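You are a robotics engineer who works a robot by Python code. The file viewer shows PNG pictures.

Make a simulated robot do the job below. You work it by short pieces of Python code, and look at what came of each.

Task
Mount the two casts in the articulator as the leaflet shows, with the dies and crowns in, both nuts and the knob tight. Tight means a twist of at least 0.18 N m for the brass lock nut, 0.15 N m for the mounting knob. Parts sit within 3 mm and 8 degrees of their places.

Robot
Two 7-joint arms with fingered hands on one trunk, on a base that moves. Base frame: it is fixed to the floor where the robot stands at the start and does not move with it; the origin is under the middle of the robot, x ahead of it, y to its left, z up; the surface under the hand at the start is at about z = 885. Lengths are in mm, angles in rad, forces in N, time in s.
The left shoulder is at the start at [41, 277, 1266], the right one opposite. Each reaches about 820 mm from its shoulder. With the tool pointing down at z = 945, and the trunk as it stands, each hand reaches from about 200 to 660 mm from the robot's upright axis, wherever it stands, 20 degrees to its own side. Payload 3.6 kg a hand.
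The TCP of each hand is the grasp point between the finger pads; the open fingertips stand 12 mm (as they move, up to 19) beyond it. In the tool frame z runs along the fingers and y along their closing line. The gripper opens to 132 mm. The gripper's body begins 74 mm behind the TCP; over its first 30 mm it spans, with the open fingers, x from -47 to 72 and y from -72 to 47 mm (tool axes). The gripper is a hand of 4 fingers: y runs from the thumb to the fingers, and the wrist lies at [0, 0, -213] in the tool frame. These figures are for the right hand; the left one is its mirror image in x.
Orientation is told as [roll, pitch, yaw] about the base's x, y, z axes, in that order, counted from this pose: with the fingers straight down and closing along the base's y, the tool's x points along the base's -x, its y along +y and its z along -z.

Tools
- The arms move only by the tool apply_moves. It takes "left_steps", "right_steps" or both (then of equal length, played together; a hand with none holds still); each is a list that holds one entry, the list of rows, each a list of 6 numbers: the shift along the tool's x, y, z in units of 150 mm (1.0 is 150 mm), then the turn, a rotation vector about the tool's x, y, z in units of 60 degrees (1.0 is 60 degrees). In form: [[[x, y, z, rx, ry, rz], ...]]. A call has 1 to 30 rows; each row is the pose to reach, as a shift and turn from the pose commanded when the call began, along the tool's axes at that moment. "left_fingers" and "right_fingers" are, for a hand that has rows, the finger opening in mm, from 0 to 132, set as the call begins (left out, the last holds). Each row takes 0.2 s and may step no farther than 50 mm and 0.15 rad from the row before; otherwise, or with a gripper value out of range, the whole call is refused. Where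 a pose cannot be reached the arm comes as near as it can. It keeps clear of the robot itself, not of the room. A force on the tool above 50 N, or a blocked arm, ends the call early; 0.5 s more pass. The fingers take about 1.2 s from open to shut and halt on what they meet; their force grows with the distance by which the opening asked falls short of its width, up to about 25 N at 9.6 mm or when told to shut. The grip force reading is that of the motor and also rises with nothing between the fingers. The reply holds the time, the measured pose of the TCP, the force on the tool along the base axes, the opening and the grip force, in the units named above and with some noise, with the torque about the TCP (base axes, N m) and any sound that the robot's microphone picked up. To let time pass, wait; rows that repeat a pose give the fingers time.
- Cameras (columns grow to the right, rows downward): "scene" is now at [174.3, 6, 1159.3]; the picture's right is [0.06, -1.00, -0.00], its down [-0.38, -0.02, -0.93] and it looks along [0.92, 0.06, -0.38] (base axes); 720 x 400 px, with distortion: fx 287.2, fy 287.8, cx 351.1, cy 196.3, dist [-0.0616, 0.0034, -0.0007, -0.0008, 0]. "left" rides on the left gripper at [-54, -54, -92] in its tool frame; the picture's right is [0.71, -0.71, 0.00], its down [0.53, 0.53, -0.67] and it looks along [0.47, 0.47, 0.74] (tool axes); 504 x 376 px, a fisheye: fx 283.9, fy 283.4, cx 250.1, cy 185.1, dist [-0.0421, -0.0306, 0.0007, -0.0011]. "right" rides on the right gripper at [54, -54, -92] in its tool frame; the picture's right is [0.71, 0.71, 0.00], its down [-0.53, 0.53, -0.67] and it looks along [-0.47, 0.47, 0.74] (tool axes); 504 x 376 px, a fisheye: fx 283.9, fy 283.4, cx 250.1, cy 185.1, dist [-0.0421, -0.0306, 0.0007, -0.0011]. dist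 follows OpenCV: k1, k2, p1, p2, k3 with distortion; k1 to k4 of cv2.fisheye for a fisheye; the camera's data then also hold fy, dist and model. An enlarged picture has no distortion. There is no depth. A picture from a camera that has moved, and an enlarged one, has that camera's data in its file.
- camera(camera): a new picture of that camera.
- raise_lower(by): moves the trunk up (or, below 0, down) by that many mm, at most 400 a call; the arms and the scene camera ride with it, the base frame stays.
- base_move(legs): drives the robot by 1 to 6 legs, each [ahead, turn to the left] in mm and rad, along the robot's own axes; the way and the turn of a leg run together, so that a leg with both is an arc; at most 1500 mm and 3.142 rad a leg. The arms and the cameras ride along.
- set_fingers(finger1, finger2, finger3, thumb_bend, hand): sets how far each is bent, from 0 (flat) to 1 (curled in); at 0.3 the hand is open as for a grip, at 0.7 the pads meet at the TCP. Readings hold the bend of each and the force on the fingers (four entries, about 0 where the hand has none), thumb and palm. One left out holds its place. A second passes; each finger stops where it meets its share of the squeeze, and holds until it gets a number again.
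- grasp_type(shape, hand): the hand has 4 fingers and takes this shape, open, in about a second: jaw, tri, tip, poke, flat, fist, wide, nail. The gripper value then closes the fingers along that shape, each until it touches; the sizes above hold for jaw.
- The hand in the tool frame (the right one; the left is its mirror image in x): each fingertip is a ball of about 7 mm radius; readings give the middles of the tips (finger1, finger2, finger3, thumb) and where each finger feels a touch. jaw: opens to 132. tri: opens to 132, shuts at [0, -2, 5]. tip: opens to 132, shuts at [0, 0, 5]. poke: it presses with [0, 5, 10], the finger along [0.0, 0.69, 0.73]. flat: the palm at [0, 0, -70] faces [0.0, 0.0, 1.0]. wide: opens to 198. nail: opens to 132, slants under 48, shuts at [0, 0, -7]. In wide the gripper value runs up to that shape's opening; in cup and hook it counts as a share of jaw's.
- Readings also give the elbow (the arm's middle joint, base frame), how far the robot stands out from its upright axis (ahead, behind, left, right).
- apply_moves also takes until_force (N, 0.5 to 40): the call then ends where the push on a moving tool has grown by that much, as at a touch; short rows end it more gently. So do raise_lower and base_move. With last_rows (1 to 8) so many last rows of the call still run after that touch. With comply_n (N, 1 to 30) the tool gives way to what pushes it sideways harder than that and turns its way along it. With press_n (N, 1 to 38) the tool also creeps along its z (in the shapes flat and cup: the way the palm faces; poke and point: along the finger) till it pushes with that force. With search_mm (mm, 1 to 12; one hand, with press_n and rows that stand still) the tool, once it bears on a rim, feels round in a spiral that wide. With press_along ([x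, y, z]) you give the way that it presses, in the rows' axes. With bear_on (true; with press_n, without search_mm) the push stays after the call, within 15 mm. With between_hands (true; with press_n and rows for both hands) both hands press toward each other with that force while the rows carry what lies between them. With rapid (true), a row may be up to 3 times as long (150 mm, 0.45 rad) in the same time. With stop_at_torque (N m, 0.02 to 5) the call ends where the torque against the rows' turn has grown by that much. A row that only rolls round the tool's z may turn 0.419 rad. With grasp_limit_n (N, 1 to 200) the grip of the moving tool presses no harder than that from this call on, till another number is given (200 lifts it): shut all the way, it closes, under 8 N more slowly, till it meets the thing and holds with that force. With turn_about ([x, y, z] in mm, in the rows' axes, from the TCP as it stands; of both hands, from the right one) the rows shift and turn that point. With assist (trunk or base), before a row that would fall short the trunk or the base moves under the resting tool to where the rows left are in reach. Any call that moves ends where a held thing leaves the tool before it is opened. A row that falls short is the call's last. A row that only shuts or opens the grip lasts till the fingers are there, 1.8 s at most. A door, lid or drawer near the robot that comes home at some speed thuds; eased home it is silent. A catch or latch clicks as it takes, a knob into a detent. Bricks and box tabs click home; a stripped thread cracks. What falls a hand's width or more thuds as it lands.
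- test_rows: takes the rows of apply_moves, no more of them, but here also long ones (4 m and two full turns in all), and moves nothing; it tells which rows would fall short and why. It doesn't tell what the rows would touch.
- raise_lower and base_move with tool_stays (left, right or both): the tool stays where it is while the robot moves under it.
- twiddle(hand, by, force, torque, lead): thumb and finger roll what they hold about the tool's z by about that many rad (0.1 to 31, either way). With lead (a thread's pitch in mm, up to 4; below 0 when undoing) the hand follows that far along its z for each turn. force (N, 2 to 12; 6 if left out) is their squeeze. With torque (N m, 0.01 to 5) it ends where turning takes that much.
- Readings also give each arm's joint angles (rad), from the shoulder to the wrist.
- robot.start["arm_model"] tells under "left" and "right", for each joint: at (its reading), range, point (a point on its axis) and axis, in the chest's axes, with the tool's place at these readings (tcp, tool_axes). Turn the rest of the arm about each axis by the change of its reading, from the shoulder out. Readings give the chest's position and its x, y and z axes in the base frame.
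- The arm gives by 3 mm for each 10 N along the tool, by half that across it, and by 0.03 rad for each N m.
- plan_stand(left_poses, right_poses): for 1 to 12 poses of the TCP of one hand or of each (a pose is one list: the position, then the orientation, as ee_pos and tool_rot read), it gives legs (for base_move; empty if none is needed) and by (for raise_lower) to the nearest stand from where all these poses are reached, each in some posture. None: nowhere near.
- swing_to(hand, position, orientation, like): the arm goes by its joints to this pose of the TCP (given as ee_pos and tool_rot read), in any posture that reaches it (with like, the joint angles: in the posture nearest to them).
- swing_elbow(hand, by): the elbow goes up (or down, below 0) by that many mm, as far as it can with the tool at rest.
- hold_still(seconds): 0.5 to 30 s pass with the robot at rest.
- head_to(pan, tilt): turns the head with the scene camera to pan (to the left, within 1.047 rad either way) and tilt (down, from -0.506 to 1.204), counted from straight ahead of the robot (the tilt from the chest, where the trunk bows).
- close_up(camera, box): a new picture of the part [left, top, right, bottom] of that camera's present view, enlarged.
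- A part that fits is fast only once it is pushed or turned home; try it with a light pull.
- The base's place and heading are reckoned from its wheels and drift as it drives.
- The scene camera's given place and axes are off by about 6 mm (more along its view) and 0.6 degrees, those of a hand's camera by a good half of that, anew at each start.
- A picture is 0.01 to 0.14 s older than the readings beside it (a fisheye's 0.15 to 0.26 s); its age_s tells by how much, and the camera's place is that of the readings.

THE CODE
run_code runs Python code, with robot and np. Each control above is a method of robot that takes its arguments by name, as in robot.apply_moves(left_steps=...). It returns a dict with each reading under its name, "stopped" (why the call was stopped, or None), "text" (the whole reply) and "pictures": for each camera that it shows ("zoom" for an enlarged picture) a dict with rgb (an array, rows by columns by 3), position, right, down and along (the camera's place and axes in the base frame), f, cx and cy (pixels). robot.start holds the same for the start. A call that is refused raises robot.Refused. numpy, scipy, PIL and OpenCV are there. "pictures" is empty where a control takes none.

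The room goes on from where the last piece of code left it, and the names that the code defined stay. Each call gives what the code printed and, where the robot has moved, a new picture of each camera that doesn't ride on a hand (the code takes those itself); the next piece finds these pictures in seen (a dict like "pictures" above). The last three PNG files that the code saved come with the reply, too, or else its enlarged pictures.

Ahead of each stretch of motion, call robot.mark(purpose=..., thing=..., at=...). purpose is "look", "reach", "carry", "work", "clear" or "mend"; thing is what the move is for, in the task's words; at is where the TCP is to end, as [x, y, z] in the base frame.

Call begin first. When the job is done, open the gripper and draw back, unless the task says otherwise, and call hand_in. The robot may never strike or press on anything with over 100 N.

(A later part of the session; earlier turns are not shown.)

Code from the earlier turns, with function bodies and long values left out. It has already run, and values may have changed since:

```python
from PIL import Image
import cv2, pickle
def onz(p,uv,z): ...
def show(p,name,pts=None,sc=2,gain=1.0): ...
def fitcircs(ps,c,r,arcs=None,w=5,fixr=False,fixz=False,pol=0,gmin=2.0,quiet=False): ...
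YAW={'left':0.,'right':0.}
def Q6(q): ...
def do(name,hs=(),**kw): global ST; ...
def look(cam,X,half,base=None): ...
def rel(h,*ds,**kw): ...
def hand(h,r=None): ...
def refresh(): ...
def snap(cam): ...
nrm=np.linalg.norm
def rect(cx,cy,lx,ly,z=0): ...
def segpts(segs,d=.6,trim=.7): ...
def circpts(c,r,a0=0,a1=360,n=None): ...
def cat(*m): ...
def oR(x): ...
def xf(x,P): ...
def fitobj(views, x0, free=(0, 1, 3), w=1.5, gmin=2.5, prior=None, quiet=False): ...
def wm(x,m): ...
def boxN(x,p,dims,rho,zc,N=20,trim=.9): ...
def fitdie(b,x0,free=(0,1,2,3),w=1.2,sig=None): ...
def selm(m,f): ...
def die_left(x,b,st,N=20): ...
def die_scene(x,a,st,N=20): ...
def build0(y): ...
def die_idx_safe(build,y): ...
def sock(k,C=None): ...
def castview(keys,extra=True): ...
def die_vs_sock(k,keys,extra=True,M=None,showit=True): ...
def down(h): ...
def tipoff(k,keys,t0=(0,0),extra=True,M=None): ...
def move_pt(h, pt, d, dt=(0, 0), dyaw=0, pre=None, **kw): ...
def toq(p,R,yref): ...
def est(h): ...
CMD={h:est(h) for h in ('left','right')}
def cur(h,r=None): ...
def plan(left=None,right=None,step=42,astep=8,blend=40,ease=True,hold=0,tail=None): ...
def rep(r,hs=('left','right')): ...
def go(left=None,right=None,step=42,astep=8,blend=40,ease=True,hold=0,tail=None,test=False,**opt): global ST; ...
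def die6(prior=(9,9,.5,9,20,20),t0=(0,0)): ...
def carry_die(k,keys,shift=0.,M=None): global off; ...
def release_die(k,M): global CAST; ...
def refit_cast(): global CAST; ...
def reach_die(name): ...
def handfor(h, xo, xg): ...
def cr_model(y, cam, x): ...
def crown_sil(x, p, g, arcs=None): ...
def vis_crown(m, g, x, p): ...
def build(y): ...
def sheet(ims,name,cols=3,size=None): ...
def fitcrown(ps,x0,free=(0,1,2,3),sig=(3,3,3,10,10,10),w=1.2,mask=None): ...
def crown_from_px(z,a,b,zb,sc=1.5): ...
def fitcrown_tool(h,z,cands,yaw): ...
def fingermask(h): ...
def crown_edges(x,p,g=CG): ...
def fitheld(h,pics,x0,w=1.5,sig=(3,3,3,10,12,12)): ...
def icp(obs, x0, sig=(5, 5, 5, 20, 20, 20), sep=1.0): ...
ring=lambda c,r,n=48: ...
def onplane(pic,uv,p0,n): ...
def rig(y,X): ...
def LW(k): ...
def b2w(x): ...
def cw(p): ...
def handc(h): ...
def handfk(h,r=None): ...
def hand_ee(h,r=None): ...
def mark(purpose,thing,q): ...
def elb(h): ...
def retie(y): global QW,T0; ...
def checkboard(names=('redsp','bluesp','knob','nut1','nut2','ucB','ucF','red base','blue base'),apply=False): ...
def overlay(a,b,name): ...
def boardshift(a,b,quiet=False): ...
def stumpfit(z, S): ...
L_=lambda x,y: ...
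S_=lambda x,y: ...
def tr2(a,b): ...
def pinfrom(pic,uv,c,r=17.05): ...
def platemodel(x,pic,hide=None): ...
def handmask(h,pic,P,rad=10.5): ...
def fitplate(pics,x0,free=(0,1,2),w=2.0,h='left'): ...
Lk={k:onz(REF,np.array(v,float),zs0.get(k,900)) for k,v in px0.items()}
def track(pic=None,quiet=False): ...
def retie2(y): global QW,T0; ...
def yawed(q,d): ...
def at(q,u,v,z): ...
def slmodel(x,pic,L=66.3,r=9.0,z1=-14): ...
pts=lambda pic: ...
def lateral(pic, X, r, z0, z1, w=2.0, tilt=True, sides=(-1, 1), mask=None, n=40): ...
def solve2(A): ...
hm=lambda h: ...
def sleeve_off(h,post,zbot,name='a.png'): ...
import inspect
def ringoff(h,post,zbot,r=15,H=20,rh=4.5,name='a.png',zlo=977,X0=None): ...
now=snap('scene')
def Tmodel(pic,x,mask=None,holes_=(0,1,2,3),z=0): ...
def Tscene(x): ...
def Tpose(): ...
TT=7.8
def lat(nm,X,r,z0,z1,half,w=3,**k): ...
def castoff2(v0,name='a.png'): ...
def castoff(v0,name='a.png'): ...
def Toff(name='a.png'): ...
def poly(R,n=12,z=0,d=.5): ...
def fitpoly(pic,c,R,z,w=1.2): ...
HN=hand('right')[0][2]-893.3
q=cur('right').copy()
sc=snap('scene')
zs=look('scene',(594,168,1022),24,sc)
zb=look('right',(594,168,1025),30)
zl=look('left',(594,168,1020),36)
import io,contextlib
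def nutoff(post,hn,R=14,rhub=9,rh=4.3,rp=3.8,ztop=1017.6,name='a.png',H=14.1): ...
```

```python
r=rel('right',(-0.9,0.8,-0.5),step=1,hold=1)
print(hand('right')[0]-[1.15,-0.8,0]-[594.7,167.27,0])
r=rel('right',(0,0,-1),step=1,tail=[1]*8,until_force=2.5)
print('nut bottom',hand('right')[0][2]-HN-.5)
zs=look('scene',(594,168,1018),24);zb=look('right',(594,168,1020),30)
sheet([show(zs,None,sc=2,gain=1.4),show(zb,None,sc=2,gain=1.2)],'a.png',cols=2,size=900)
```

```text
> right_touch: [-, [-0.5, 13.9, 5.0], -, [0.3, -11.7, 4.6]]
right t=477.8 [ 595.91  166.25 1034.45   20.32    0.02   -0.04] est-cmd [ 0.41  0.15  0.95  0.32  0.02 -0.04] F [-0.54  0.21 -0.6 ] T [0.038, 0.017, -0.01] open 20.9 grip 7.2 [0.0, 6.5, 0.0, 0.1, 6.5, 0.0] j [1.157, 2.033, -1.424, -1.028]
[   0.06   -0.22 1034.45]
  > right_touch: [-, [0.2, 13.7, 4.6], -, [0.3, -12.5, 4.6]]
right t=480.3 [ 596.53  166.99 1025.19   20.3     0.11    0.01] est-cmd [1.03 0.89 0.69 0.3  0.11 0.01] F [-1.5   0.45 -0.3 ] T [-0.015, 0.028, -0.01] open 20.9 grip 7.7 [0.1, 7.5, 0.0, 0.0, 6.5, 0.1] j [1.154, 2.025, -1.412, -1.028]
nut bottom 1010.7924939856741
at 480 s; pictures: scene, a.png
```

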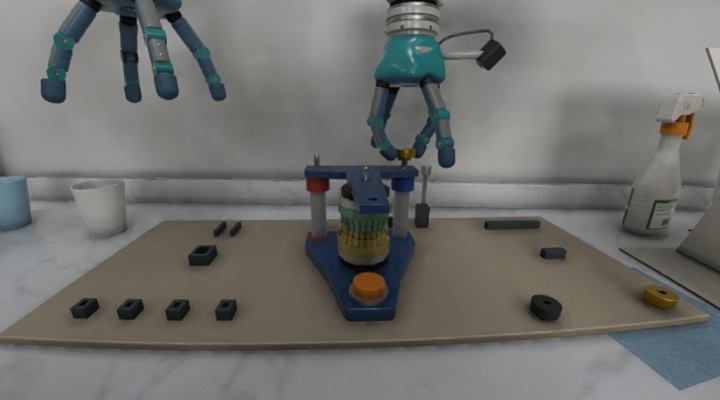

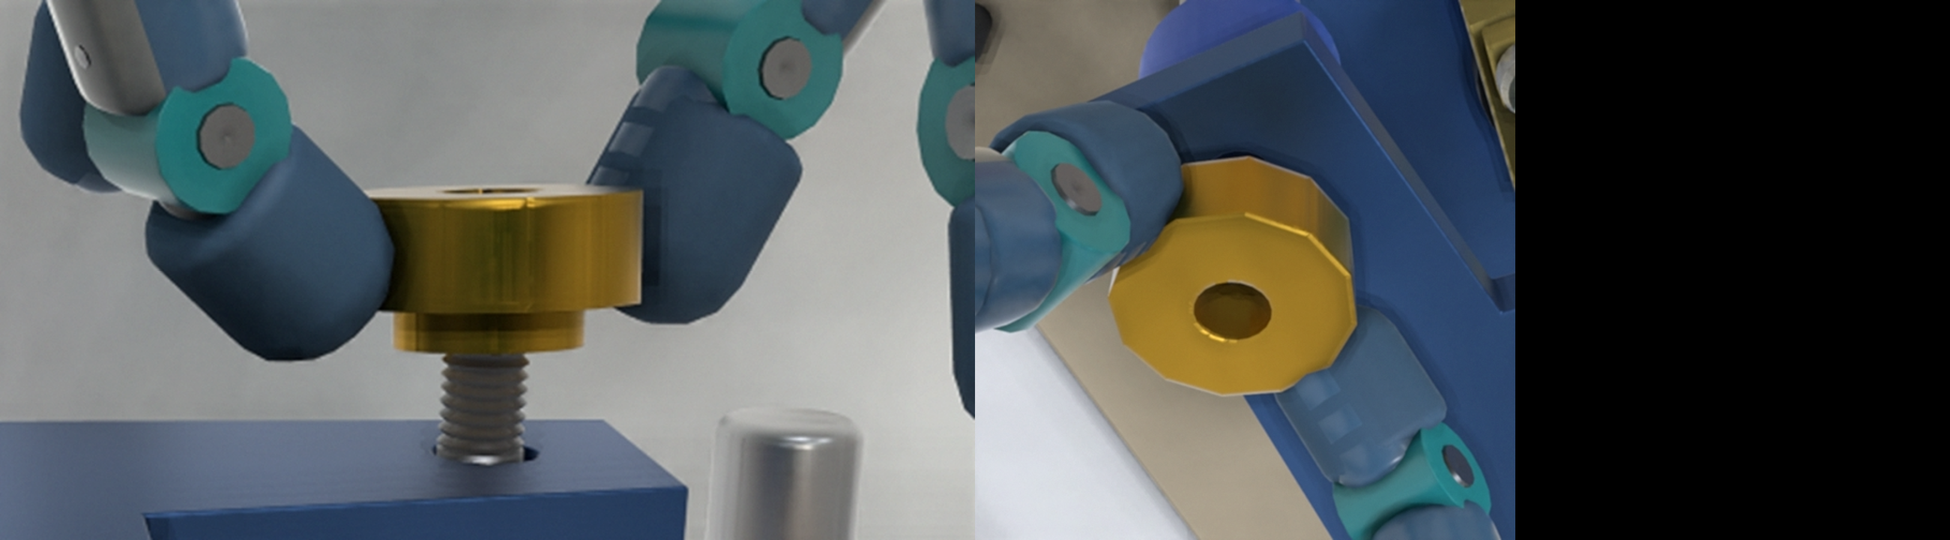

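```python
r=rel('right',(-1.5,-0.5,0),step=1,hold=2)
zs0=look('scene',(594,168,1018),24)
r=rel('right',(0,0,-1),step=1,tail=[1]*6,until_force=2.5)
print('nut bottom',hand('right')[0][2]-HN-.5)
zs=look('scene',(594,168,1018),24);zb=look('right',(594,168,1020),30);zl=look('left',(594,168,1012),36)
sheet([show(zs0,None,sc=2,gain=1.4),show(zs,None,sc=2,gain=1.4),show(zb,None,sc=2,gain=1.2),show(zl,None,sc=2,gain=1.2)],'a.png',cols=2,size=900)
```

```text
> right_mean force: [0.1, -0.06, 0.11]
  > right_touch: [-, [-0.1, 14.2, 4.7], -, [0.6, -11.8, 4.6]]
right t=481.2 [ 595.53  166.81 1025.57   20.32    0.06   -0.03] est-cmd [ 1.53  1.21  1.07  0.32  0.06 -0.03] F [ 0.26  0.25 -0.2 ] T [-0.012, 0.008, 0.01] open 20.9 grip 7.6 [0.0, 6.8, 0.0, 0.1, 6.6, 0.0] j [1.162, 2.023, -1.412, -1.023]
STOPPED: stopped in row 8 (right hand): the force on the tool changed by as much as was asked; the commanded pose now lies on the row's line, as far along as the tool got
  > right_touch: [-, [-0.1, 14.4, 4.7], -, [-0.7, -12.0, 5.3]]
right t=483.5 [ 595.01  166.7  1020.78   20.3     0.06   -0.02] est-cmd [ 1.01  1.1   3.28  0.3   0.06 -0.02] F [ 0.41 -0.64 -0.2 ] T [-0.02, -0.003, -0.02] open 20.9 grip 7.1 [0.0, 7.0, 0.0, 0.1, 7.1, 0.0] j [1.171, 2.014, -1.403, -1.016]
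nut bottom 1006.3791507266393
at 483 s; pictures: scene, a.png
```

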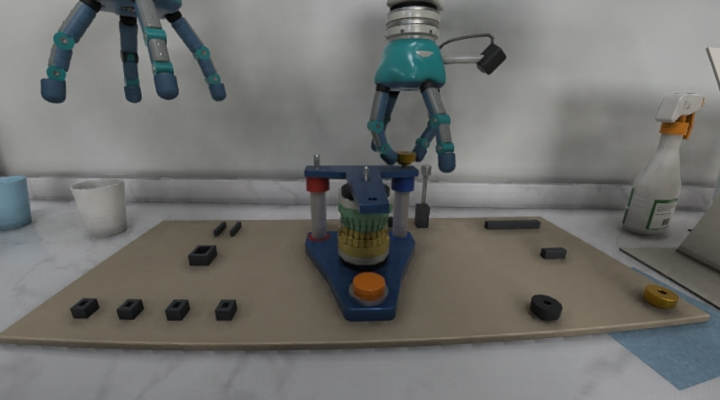

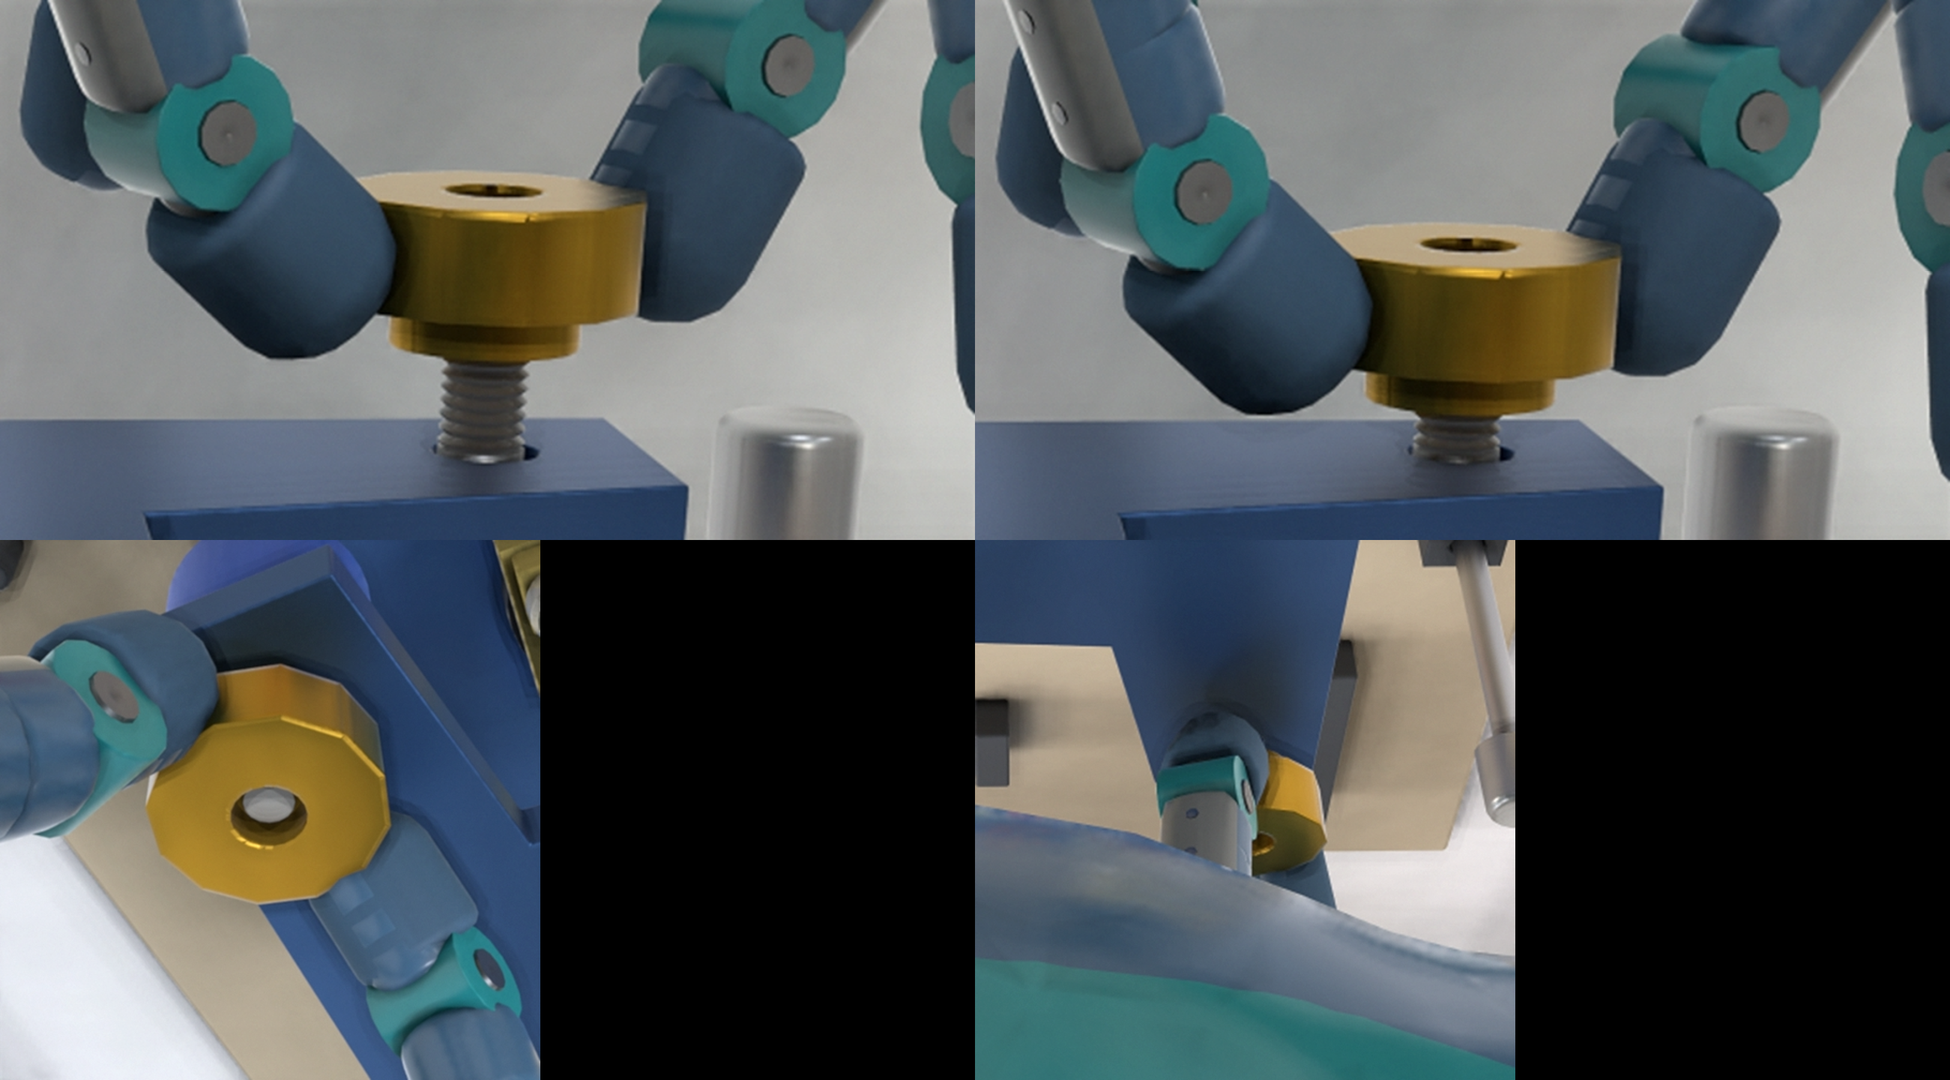

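```python
mark('work','brass lock nut',(595,166.7,1015.5))
r=robot.twiddle(hand='right',by=6.3,force=6,torque=0.1,lead=1.25);ST=r
print('\n'.join(l for l in r['text'].split('\n') if not l.startswith('left_'))[:1800])
zs=look('scene',(594,168,1018),24);zb=look('right',(594,168,1020),30)
sheet([show(zs,None,sc=2,gain=1.4),show(zb,None,sc=2,gain=1.2)],'a.png',cols=2,size=900)
track()
```

```text
time_s: 519.2
right_ee_pos: [635.3, 13.4, 1019.9]
right_tool_rot: [-0.01, 0.004, 3.118]
right_wrist_force: [0.2, 0.2, 0.7]
right_mean force: [-1.82, 0.31, 0.34]
right_torque: [-0.01, -0.01, 0.0]
right_opening: 30.0
right_finger_force: 0.1
right_shape: tip
right_bend: [0.05, 0.61, 0.07, 0.61]
right_finger forces: [0.0, 0.0, 0.1, 0.0, 0.0, 0.0]
right_fingertips: [[95.5, -0.3, -9.2], [0.6, 21.8, 4.9], [-94.8, 0.4, -6.9], [-0.1, -21.8, 5.3]]
right_joint angles: [1.504, 0.436, -0.96, 1.216, 1.419, -1.824, 2.421]
right_elbow: [419.7, -174.8, 1164.9]
trunk travel left (down, up): [-430.0, 246.0]
robot x, y, heading: [133.5, 190.3, -0.21]
stands out: [632.0, 260.0, 505.0, 370.0]
chest position: [142.0, 191.0, 1154.0]
chest axes: [[0.9766, -0.2133, -0.0279], [0.2134, 0.977, 0.0], [0.0273, -0.0059, 0.9996]]
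head pan, tilt: [0.0, 0.3]
fingers rolled: 6.301
strokes: 6
board step [ 3.66 -3.01  0.7 ] 8 total [ 25.48 -10.71] 4.33 deg
at 519 s; pictures: scene, a.png
```

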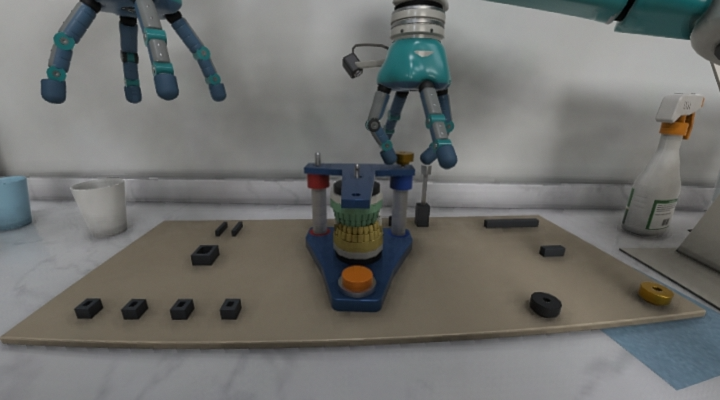

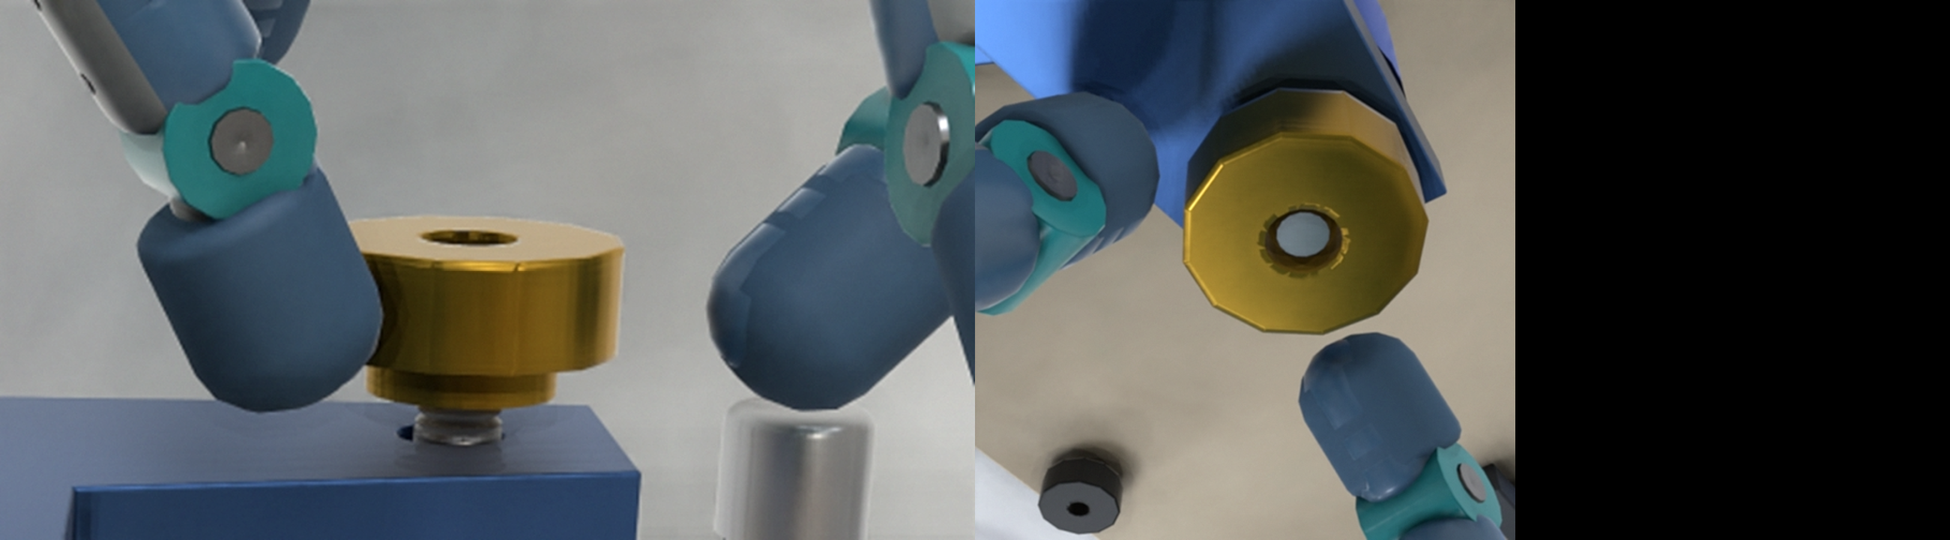

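```python
print(r['text'][:300]);print(r.get('stopped'))
print([l for l in r['text'].split('\n') if 'sound' in l or 'why' in l or 'stop' in l])
for k in ('puck','front','lb','knob','n1','n2'): Lk.pop(k,None)
track()
YAW['right']=-174;CMD['right']=est('right');print(est('right'),elb('right'))
sc=snap('scene')
a=look('scene',(545,228,960),85,sc);l=look('left',(545,228,960),85)
ims=[cv2.resize(np.clip(np.asarray(p_['rgb'])[0:330,540:720]*1.4,0,255).astype(np.uint8),None,fx=3,fy=3,interpolation=cv2.INTER_CUBIC) for p_ in (now,sc)]
Image.fromarray(np.concatenate(ims,1)).save('b.png')
sheet([show(a,None,sc=2,gain=1.5),show(l,None,sc=2,gain=1.3)[::-1,::-1]],'a.png',cols=2,size=1100)
```

```text
time_s: 519.2
left_ee_pos: [644.6, 298.4, 1092.8]
left_tool_rot: [0.004, 0.002, 2.17]
left_wrist_force: [-0.1, 0.6, 0.1]
left_mean force: [-0.28, 0.07, -0.02]
left_torque: [0.01, -0.02, -0.01]
left_opening: 130.9
left_finger_force: 0.1
left_shape: jaw
left_bend: [0.3, 0.3, 0.3, 0.29]
left_finger for
None
[]
board step [ 0.34 -0.02  0.08] 7 total [ 25.81 -10.71] 4.41 deg
[ 590.24  168.95 1020.78 -340.49    0.06   -0.02] [ 401.04  -53.48 1164.9 ]
at 519 s; pictures: b.png, a.png
```

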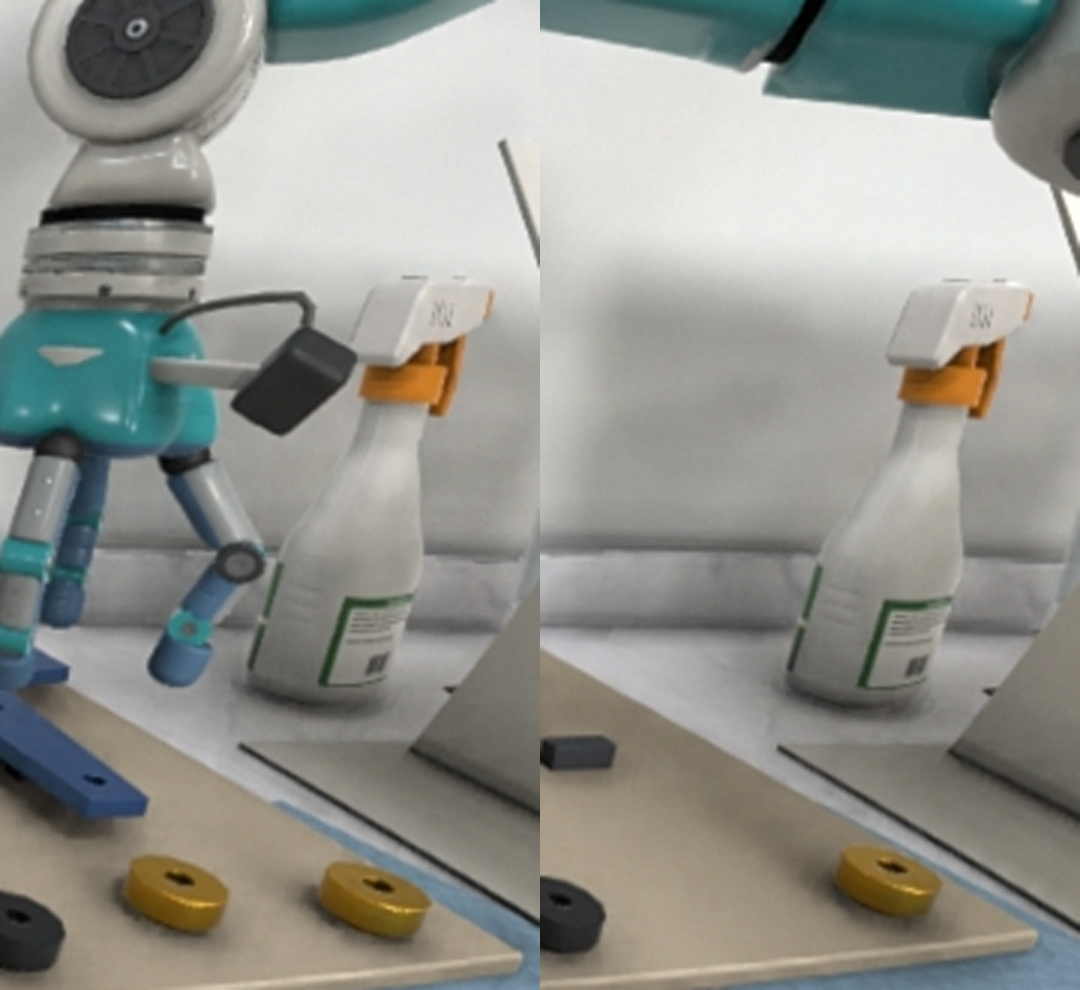

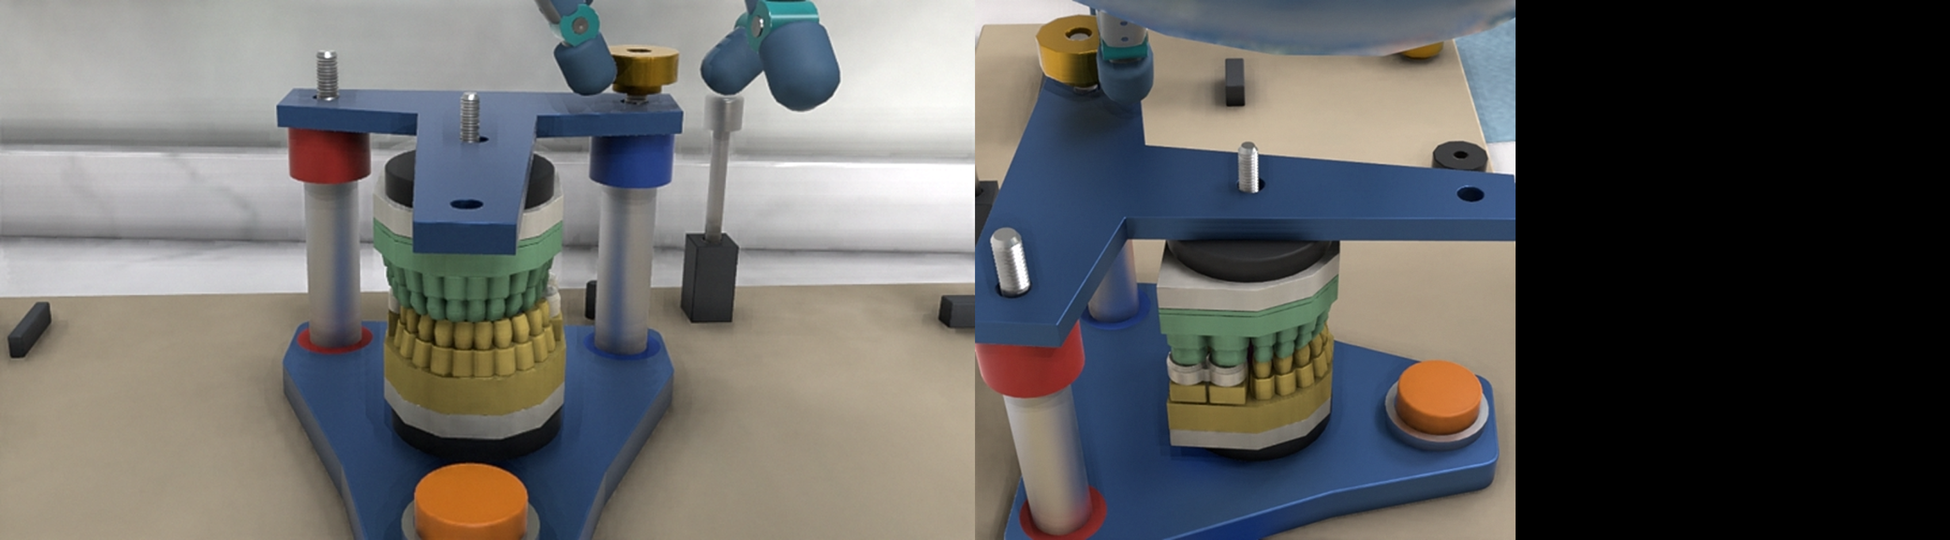

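```python
YAW['right']=-174;CMD['right'][3]=-174
rep(r,('right',));CMD['right']=est('right');YAW['right']=CMD['right'][3];print(CMD['right'])
```

```text
  > right_mean force: [-1.82, 0.31, 0.34]
  > fingers rolled: 6.301
  > strokes: 6
right t=519.2 [ 584.45  166.01 1020.19 -172.54    0.55   -0.14] est-cmd [-5.8  -2.93 -0.59  1.46  0.49 -0.12] F [0.17 0.23 0.7 ] T [-0.008, -0.011, 0.0] open 30.0 grip 0.1 [0.0, 0.0, 0.1, 0.0, 0.0, 0.0] j [1.216, 1.419, -1.824, 2.421]
[ 584.45  166.01 1020.19 -172.54    0.55   -0.14]
at 519 s; pictures: none, as the robot has not moved
```

```python
def nutpose(X,R=14,rh=4.3,w=25,h='right',name=None,rad=9.5):
    zb=look(h,X,28)
    with contextlib.redirect_stdout(io.StringIO()):
        im=np.asarray(zb['rgb']).astype(float)
        best=None
        for dx,dy in [(0,0)]+[(a_,b_) for a_ in (-2,2) for b_ in (-2,2)]:
          for y0 in (0,10,20):
            zb.pop('_ov',None);P,T=poly(R);x0=Q6((X[0]+dx,X[1]+dy,X[2],y0,0,0));k=handmask(h,zb,xf(x0,P),rad=rad)
            buf=io.StringIO()
            with contextlib.redirect_stdout(buf): x=fitobj([(zb,cat((P[k],T[k]),circpts((0,0,0),rh)))],x0,free=(0,1,2,3),w=1.8,gmin=1.5,prior=[9,9,1.5,99,9,9])
            t=buf.getvalue();m=float(t.split('med ')[1].split()[0]);n=int(t.split(' n ')[1]);sc_=m*(k.sum()+60)/max(n,1)
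            if best is None or sc_<best[0]: best=(sc_,x,zb['_ov'])
          if best[0]<.045: break
    m,x,zb['_ov']=best;x[3]%=30;p,Rm=hand(h)
    print('nut',x[:4],'med %.3f'%m,'nut-TCP',x[:3]-p)
    if name: show(zb,name,sc=2,gain=1.2)
    return x,zb
p,Rm=hand('right');x,zb=nutpose((p[0],p[1],1019.3))
def artic(name=None):
    sc=snap('scene');bl=snap('left');return sc,bl
sc,bl=artic();zs=look('scene',(545,228,975),60,sc)
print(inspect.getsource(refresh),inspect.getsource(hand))
sheet([show(zb,None,sc=2,gain=1.2),show(zs,None,sc=2,gain=1.5)],'a.png',cols=2,size=900)
```

```text
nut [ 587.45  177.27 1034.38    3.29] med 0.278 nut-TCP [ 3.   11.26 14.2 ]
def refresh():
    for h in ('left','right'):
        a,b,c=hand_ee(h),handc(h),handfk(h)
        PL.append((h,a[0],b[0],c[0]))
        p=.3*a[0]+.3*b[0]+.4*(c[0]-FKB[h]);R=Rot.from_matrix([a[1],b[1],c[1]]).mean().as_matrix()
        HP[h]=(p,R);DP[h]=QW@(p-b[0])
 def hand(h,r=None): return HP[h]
at 519 s; pictures: a.png
```

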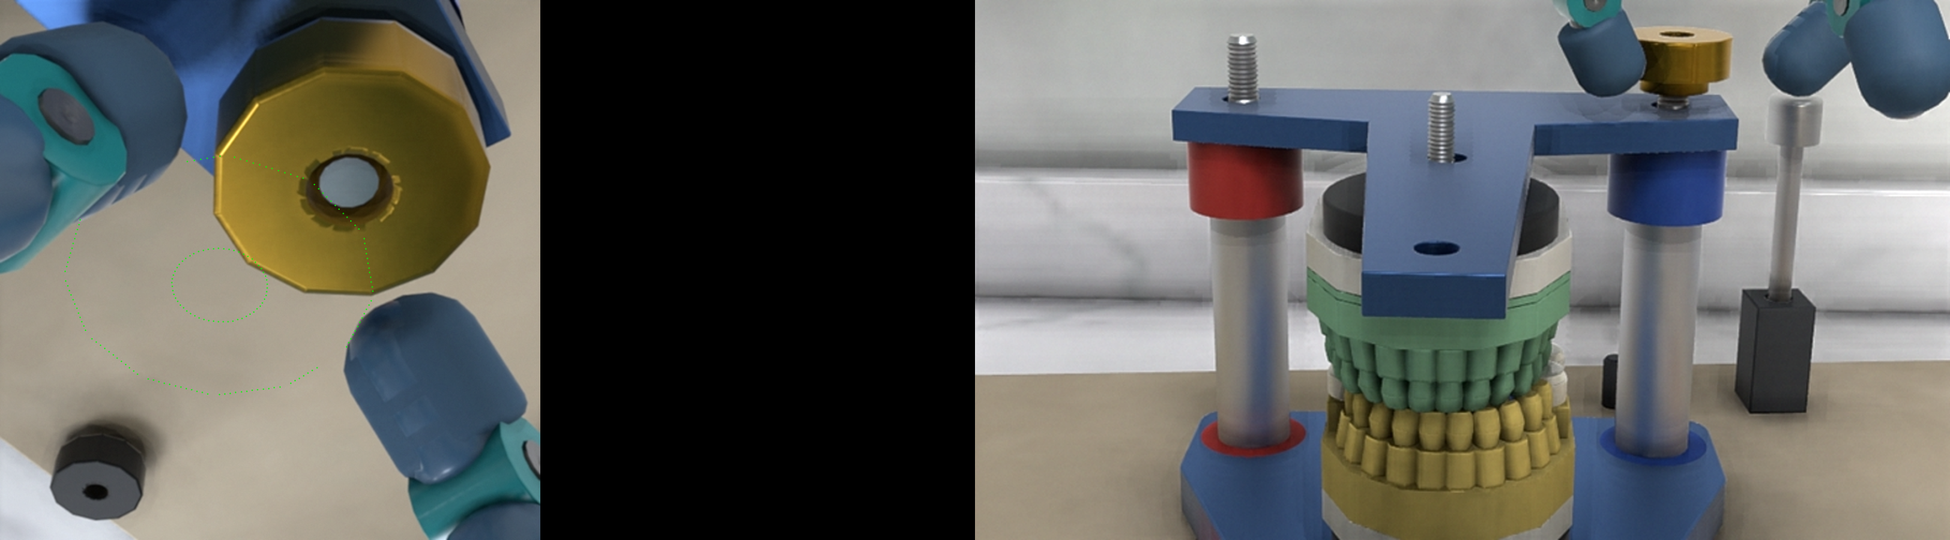

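```python
W_=zb['rgb'].shape[1];X0=onz(zb,np.array([349,190.])*W_/540,1019.3);print(X0)
x,zb=nutpose(X0)
def Tfit(x0,name=None,w=3):
    sc=snap('scene');bl=snap('left');zs=look('scene',(x0[0]-60,x0[1],995),48,sc);l=look('left',(x0[0]-65,x0[1]+25,1000),75,bl)
    def wing(s): return segpts([((-14.8,s*69.6,0),(-14.8,s*69.6,-TT)),((-14.8,s*69.6,0),(-26,s*20,0)),((-14.8,s*69.6,-TT),(-23,s*33,-TT))],d=.6,trim=.8)
    st=cat(segpts([((-140,11.7,0),(-140,11.7,-TT)),((-140,-11.7,0),(-140,-11.7,-TT)),((-140,-11.7,0),(-140,11.7,0)),((-140,-11.7,-TT),(-140,11.7,-TT)),((-140,11.7,0),(-26,20,0)),((-140,-11.7,0),(-26,-20,0))],d=.6,trim=.8),circpts((-126,0,0),3.9))
    lw=cat(segpts([((-14.8,69.6,0),(-14.8,69.6,-TT)),((-14.8,69.6,0),(14.8,69.6,0)),((-14.8,69.6,0),(-26,20,0)),((-26,20,0),(-140,11.7,0)),((-26,20,-TT),(-140,11.7,-TT)),((-85,-15.7,0),(-140,-11.7,0)),((-140,-11.7,0),(-140,11.7,0))],d=.8,trim=.8),circpts((-126,0,0),3.9))
    xs=fitobj([(zs,cat(wing(1),wing(-1),st)),(l,lw)],x0,free=(0,1,2,3,4,5),w=w,prior=[9,9,2,9,1,1])
    return xs,zs,l
f=zs['rgb'].shape[1]/975;Pf=onz(zs,np.array([1437-975,248.])*f,1001.4);print('front hole',Pf)
yaw=np.degrees(np.arctan2(x[1]-Pf[1],x[0]-Pf[0])-np.arctan2(-55,126));o=x[:2]+55*np.array([-np.sin(np.radians(yaw)),np.cos(np.radians(yaw))]);print(o,yaw)
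XA,zs2,l=Tfit(Q6((o[0],o[1],1001.4,yaw,0,0)))
print('red',xf(XA,[0,55,0]),'blue',xf(XA,[0,-55,0]),'mid',xf(XA,[-60,0,0]))
sheet([show(zb,None,sc=2,gain=1.2),show(zs2,None,sc=2,gain=1.5),show(l,None,sc=2,gain=1.3)],'a.png',cols=2,size=900)
```

```text
[ 597.3   169.84 1019.3 ]
nut [ 597.44  170.17 1019.81   19.56] med 0.022 nut-TCP [12.99  4.15 -0.37]
front hole [ 476.76  238.75 1001.4 ]
[603.22 224.86] -6.025840431787942
  fit [ 603.79  225.22 1001.62   -6.29   -0.13   -0.35] med 0.104 mm n 1283
red [[ 609.81  279.89 1001.54]] blue [[ 597.76  170.55 1001.71]] mid [[ 544.15  231.79 1001.24]]
at 519 s; pictures: a.png
```

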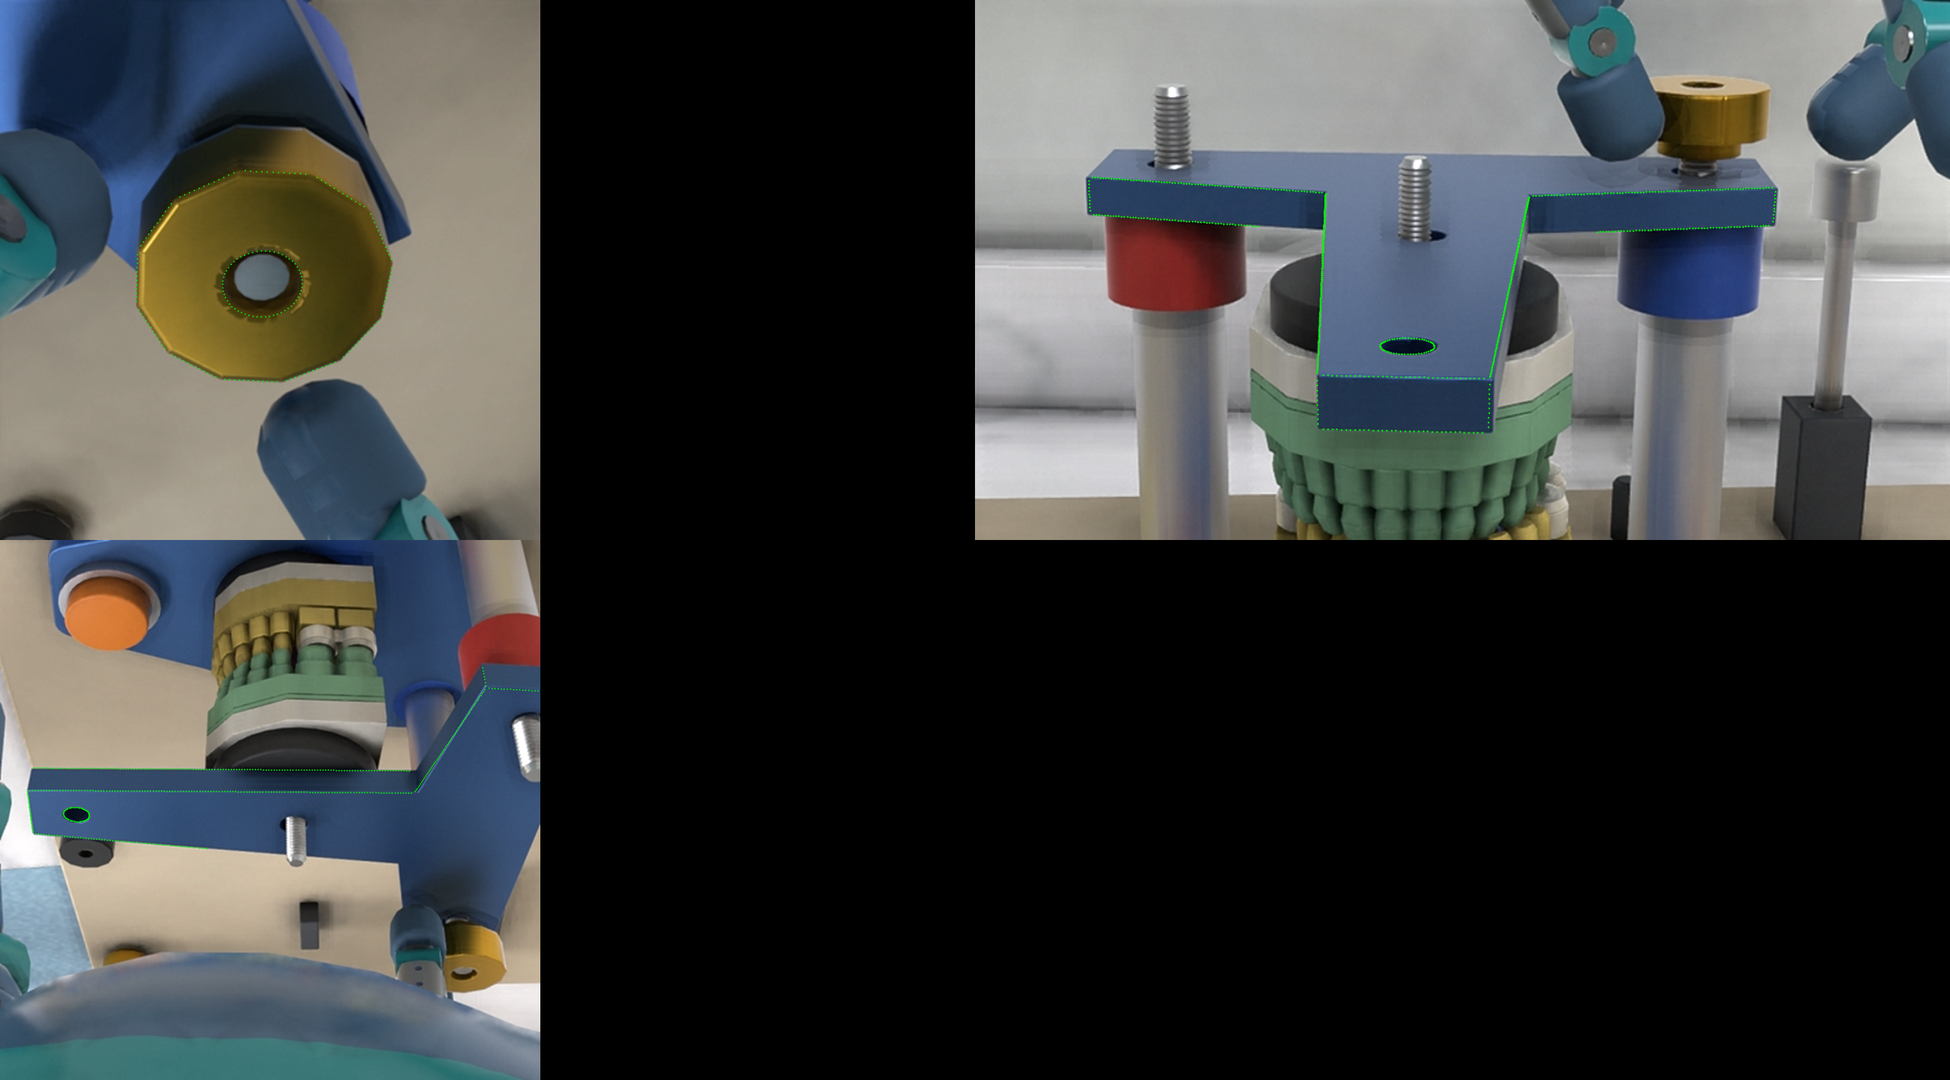

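```python
def roll(h,deg,step=22,hold=0,ease=True,**opt):
    global ST
    n=int(np.ceil(abs(deg)/step));
    if ease:
        v=np.r_[.45,np.ones(max(n-1,0)),.55];a_=np.cumsum(v)/v.sum()*deg
    else: a_=np.arange(1,n+1)/n*deg
    rows=[[0,0,0,0,0,float(t/60)] for t in a_];rows+=[rows[-1]]*hold
    y0=CMD[h][3];r=robot.apply_moves(**{h+'_steps':[rows]},**opt);ST=r
    if r.get('stopped'):
        import re;m=re.search(r'row (\d+)',r['stopped']);k=min(int(m.group(1))-1,len(a_)-1) if m else len(a_)-1;YAW[h]=y0-a_[k]
    else: YAW[h]=y0-deg
    CMD[h]=CMD[h].copy();CMD[h][3]=YAW[h];rep(r,(h,))
    if r.get('stopped'): CMD[h][3]=est(h)[3];YAW[h]=CMD[h][3]
    return r
mark('mend','brass lock nut',(x[0],x[1],1020))
do('grasp_type',('right',),shape='jaw',hand='right')
r=go(right=[(x[0],x[1],1020.3,-172.5,0,0)],step=6,right_fingers=42,hold=1)
x1,zb=nutpose((x[0],x[1],1019.8))
r=roll('right',-272,hold=2)
x2,zb2=nutpose((x[0],x[1],1019.8));print(elb('right'))
sheet([show(zb,None,sc=2,gain=1.2),show(zb2,None,sc=2,gain=1.2)],'a.png',cols=2,size=700)
```

```text
right t=520.1 [ 584.48  166.02 1020.25 -172.54    0.55   -0.14] est-cmd [ 0.03  0.01  0.06  0.    0.   -0.  ] F [-0.27 -0.24  0.1 ] T [0.007, 0.021, -0.02] open 131.4 grip 0.0 [0.0, 0.0, 0.0, 0.1, 0.0, 0.0] j [1.216, 1.419, -1.824, 2.421]
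right t=521.6 [ 598.31  170.06 1019.54 -172.52    0.01   -0.1 ] est-cmd [ 0.87 -0.11 -0.76 -0.02  0.01 -0.1 ] F [-0.66 -1.62  0.6 ] T [-0.024, 0.027, 0.01] open 55.9 grip 0.1 [0.0, 0.1, 0.0, 0.0, 0.0, 0.1] j [1.11, 1.452, -1.789, 2.368]
nut [ 597.49  170.29 1018.94   19.92] med 0.026 nut-TCP [-0.82  0.23 -0.6 ]
  > right_mean force: [-0.36, 0.0, -0.03]
right t=525.2 [ 597.39  169.59 1020.27   99.57   -0.09    0.21] est-cmd [-0.05 -0.57 -0.03  0.07 -0.09  0.21] F [ 1.25 -0.21 -0.2 ] T [0.003, -0.02, 0.0] open 43.4 grip 0.1 [0.1, 0.0, 0.1, 0.0, 0.0, 0.0] j [1.112, 1.527, -1.745, -2.377]
nut [ 597.41  170.04 1019.75   19.97] med 0.031 nut-TCP [ 0.02  0.45 -0.52]
[ 404.84  -42.15 1189.  ]
at 525 s; pictures: scene, a.png
```

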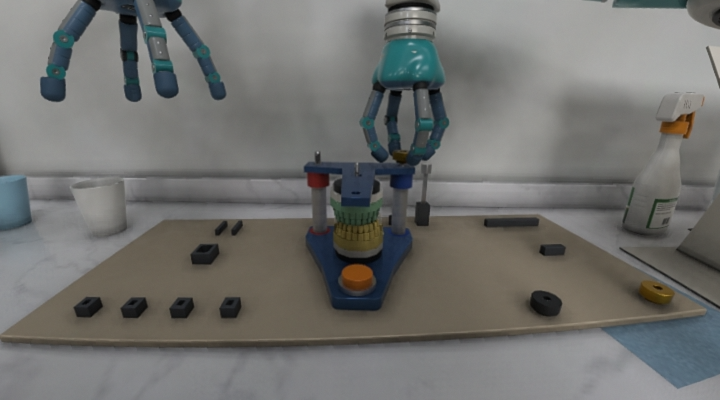

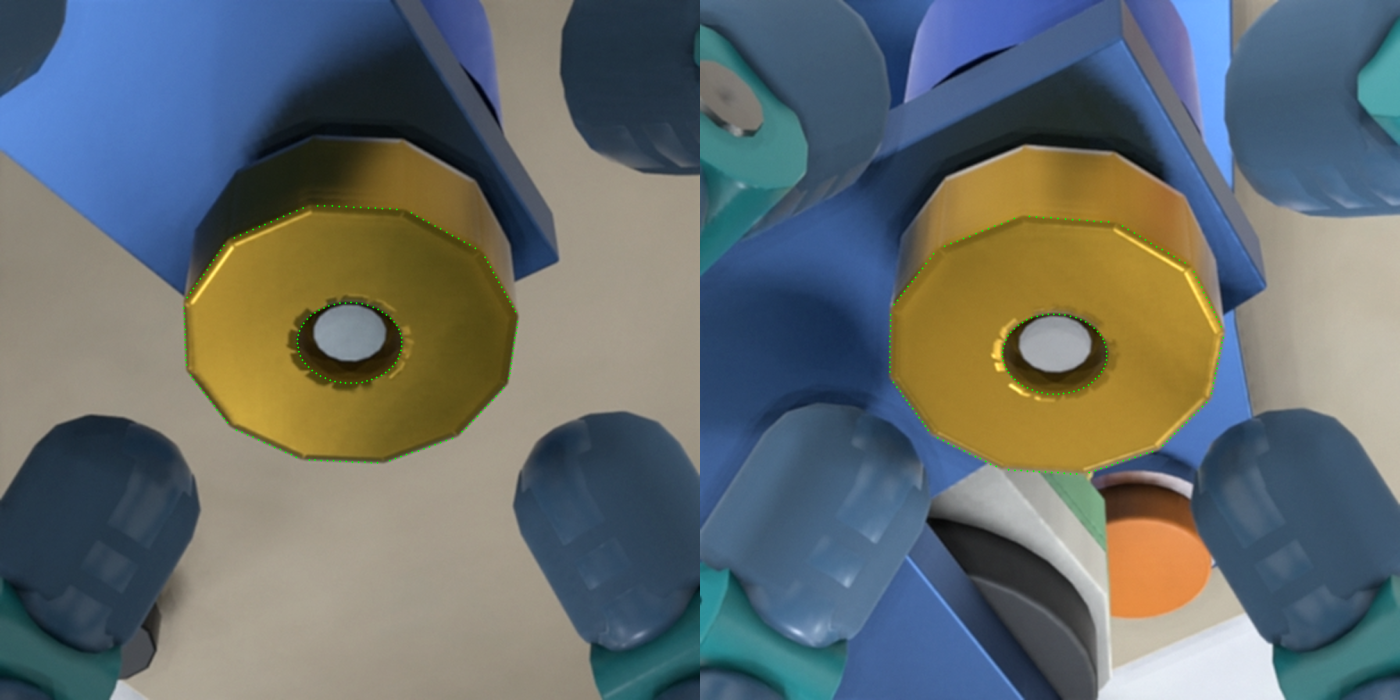

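```python
mark('work','brass lock nut',(597.5,170.2,1016))
r=rel('right',(0,0.5,-0.8,10.3,0,-0.2),hold=0)
r=rel('right',(0,0,0),right_fingers=0,grasp_limit_n=8,hold=2)
r=roll('right',270,stop_at_torque=0.12,hold=1)
x2,zb2=nutpose((x[0],x[1],1018.8));print(elb('right'))
zs=look('scene',(597,170,1012),24);track()
sheet([show(zs,None,sc=2,gain=1.4),show(zb2,None,sc=2,gain=1.2)],'a.png',cols=2,size=800)
```

```text
right t=526.1 [ 597.93  169.77 1019.64  109.79   -0.04   -0.12] est-cmd [ 0.49 -0.9   0.14 -0.01 -0.04  0.08] F [ 0.52  0.59 -0.8 ] T [-0.015, 0.028, 0.02] open 43.4 grip 0.1 [0.0, 0.0, 0.0, 0.0, 0.1, 0.1] j [1.117, 1.522, -1.742, -2.552]
  > right_mean force: [0.32, 0.38, 0.11]
  > right_touch: [[12.4, 1.7, 5.4], [-0.5, 14.3, 4.3], [-12.8, -1.4, 5.0], [0.2, -12.6, 4.7]]
right t=527.8 [ 598.13  170.08 1018.53  109.72   -0.17   -0.13] est-cmd [ 0.69 -0.59 -0.97 -0.08 -0.17  0.07] F [0.04 1.02 0.2 ] T [0.033, -0.015, -0.01] open 21.9 grip 5.1 [4.9, 4.2, 5.3, 0.0, 5.7, 0.0] j [1.117, 1.52, -1.742, -2.55]
  > right_touch: [[14.0, 0.3, 4.3], [-0.9, 14.4, 5.2], [-13.4, -0.4, 5.3], [1.2, -11.3, 5.3]]
right t=531.3 [ 596.95  170.38 1017.98 -160.14   -0.33   -0.25] est-cmd [-0.49 -0.29 -1.52  0.06 -0.33 -0.05] F [-0.61  0.01  0.6 ] T [-0.041, 0.004, 0.06] open 22.6 grip 6.1 [3.8, 4.5, 5.3, 0.0, 5.2, 0.0] j [1.124, 1.428, -1.796, 2.161]
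nut [ 597.87  170.17 1018.09   18.42] med 0.018 nut-TCP [ 0.92 -0.2   0.11]
[ 406.7   -38.52 1174.9 ]
board step [ 0.39 -0.31  0.06] 7 total [ 26.23 -10.99] 4.47 deg
at 533 s; pictures: scene, a.png
```

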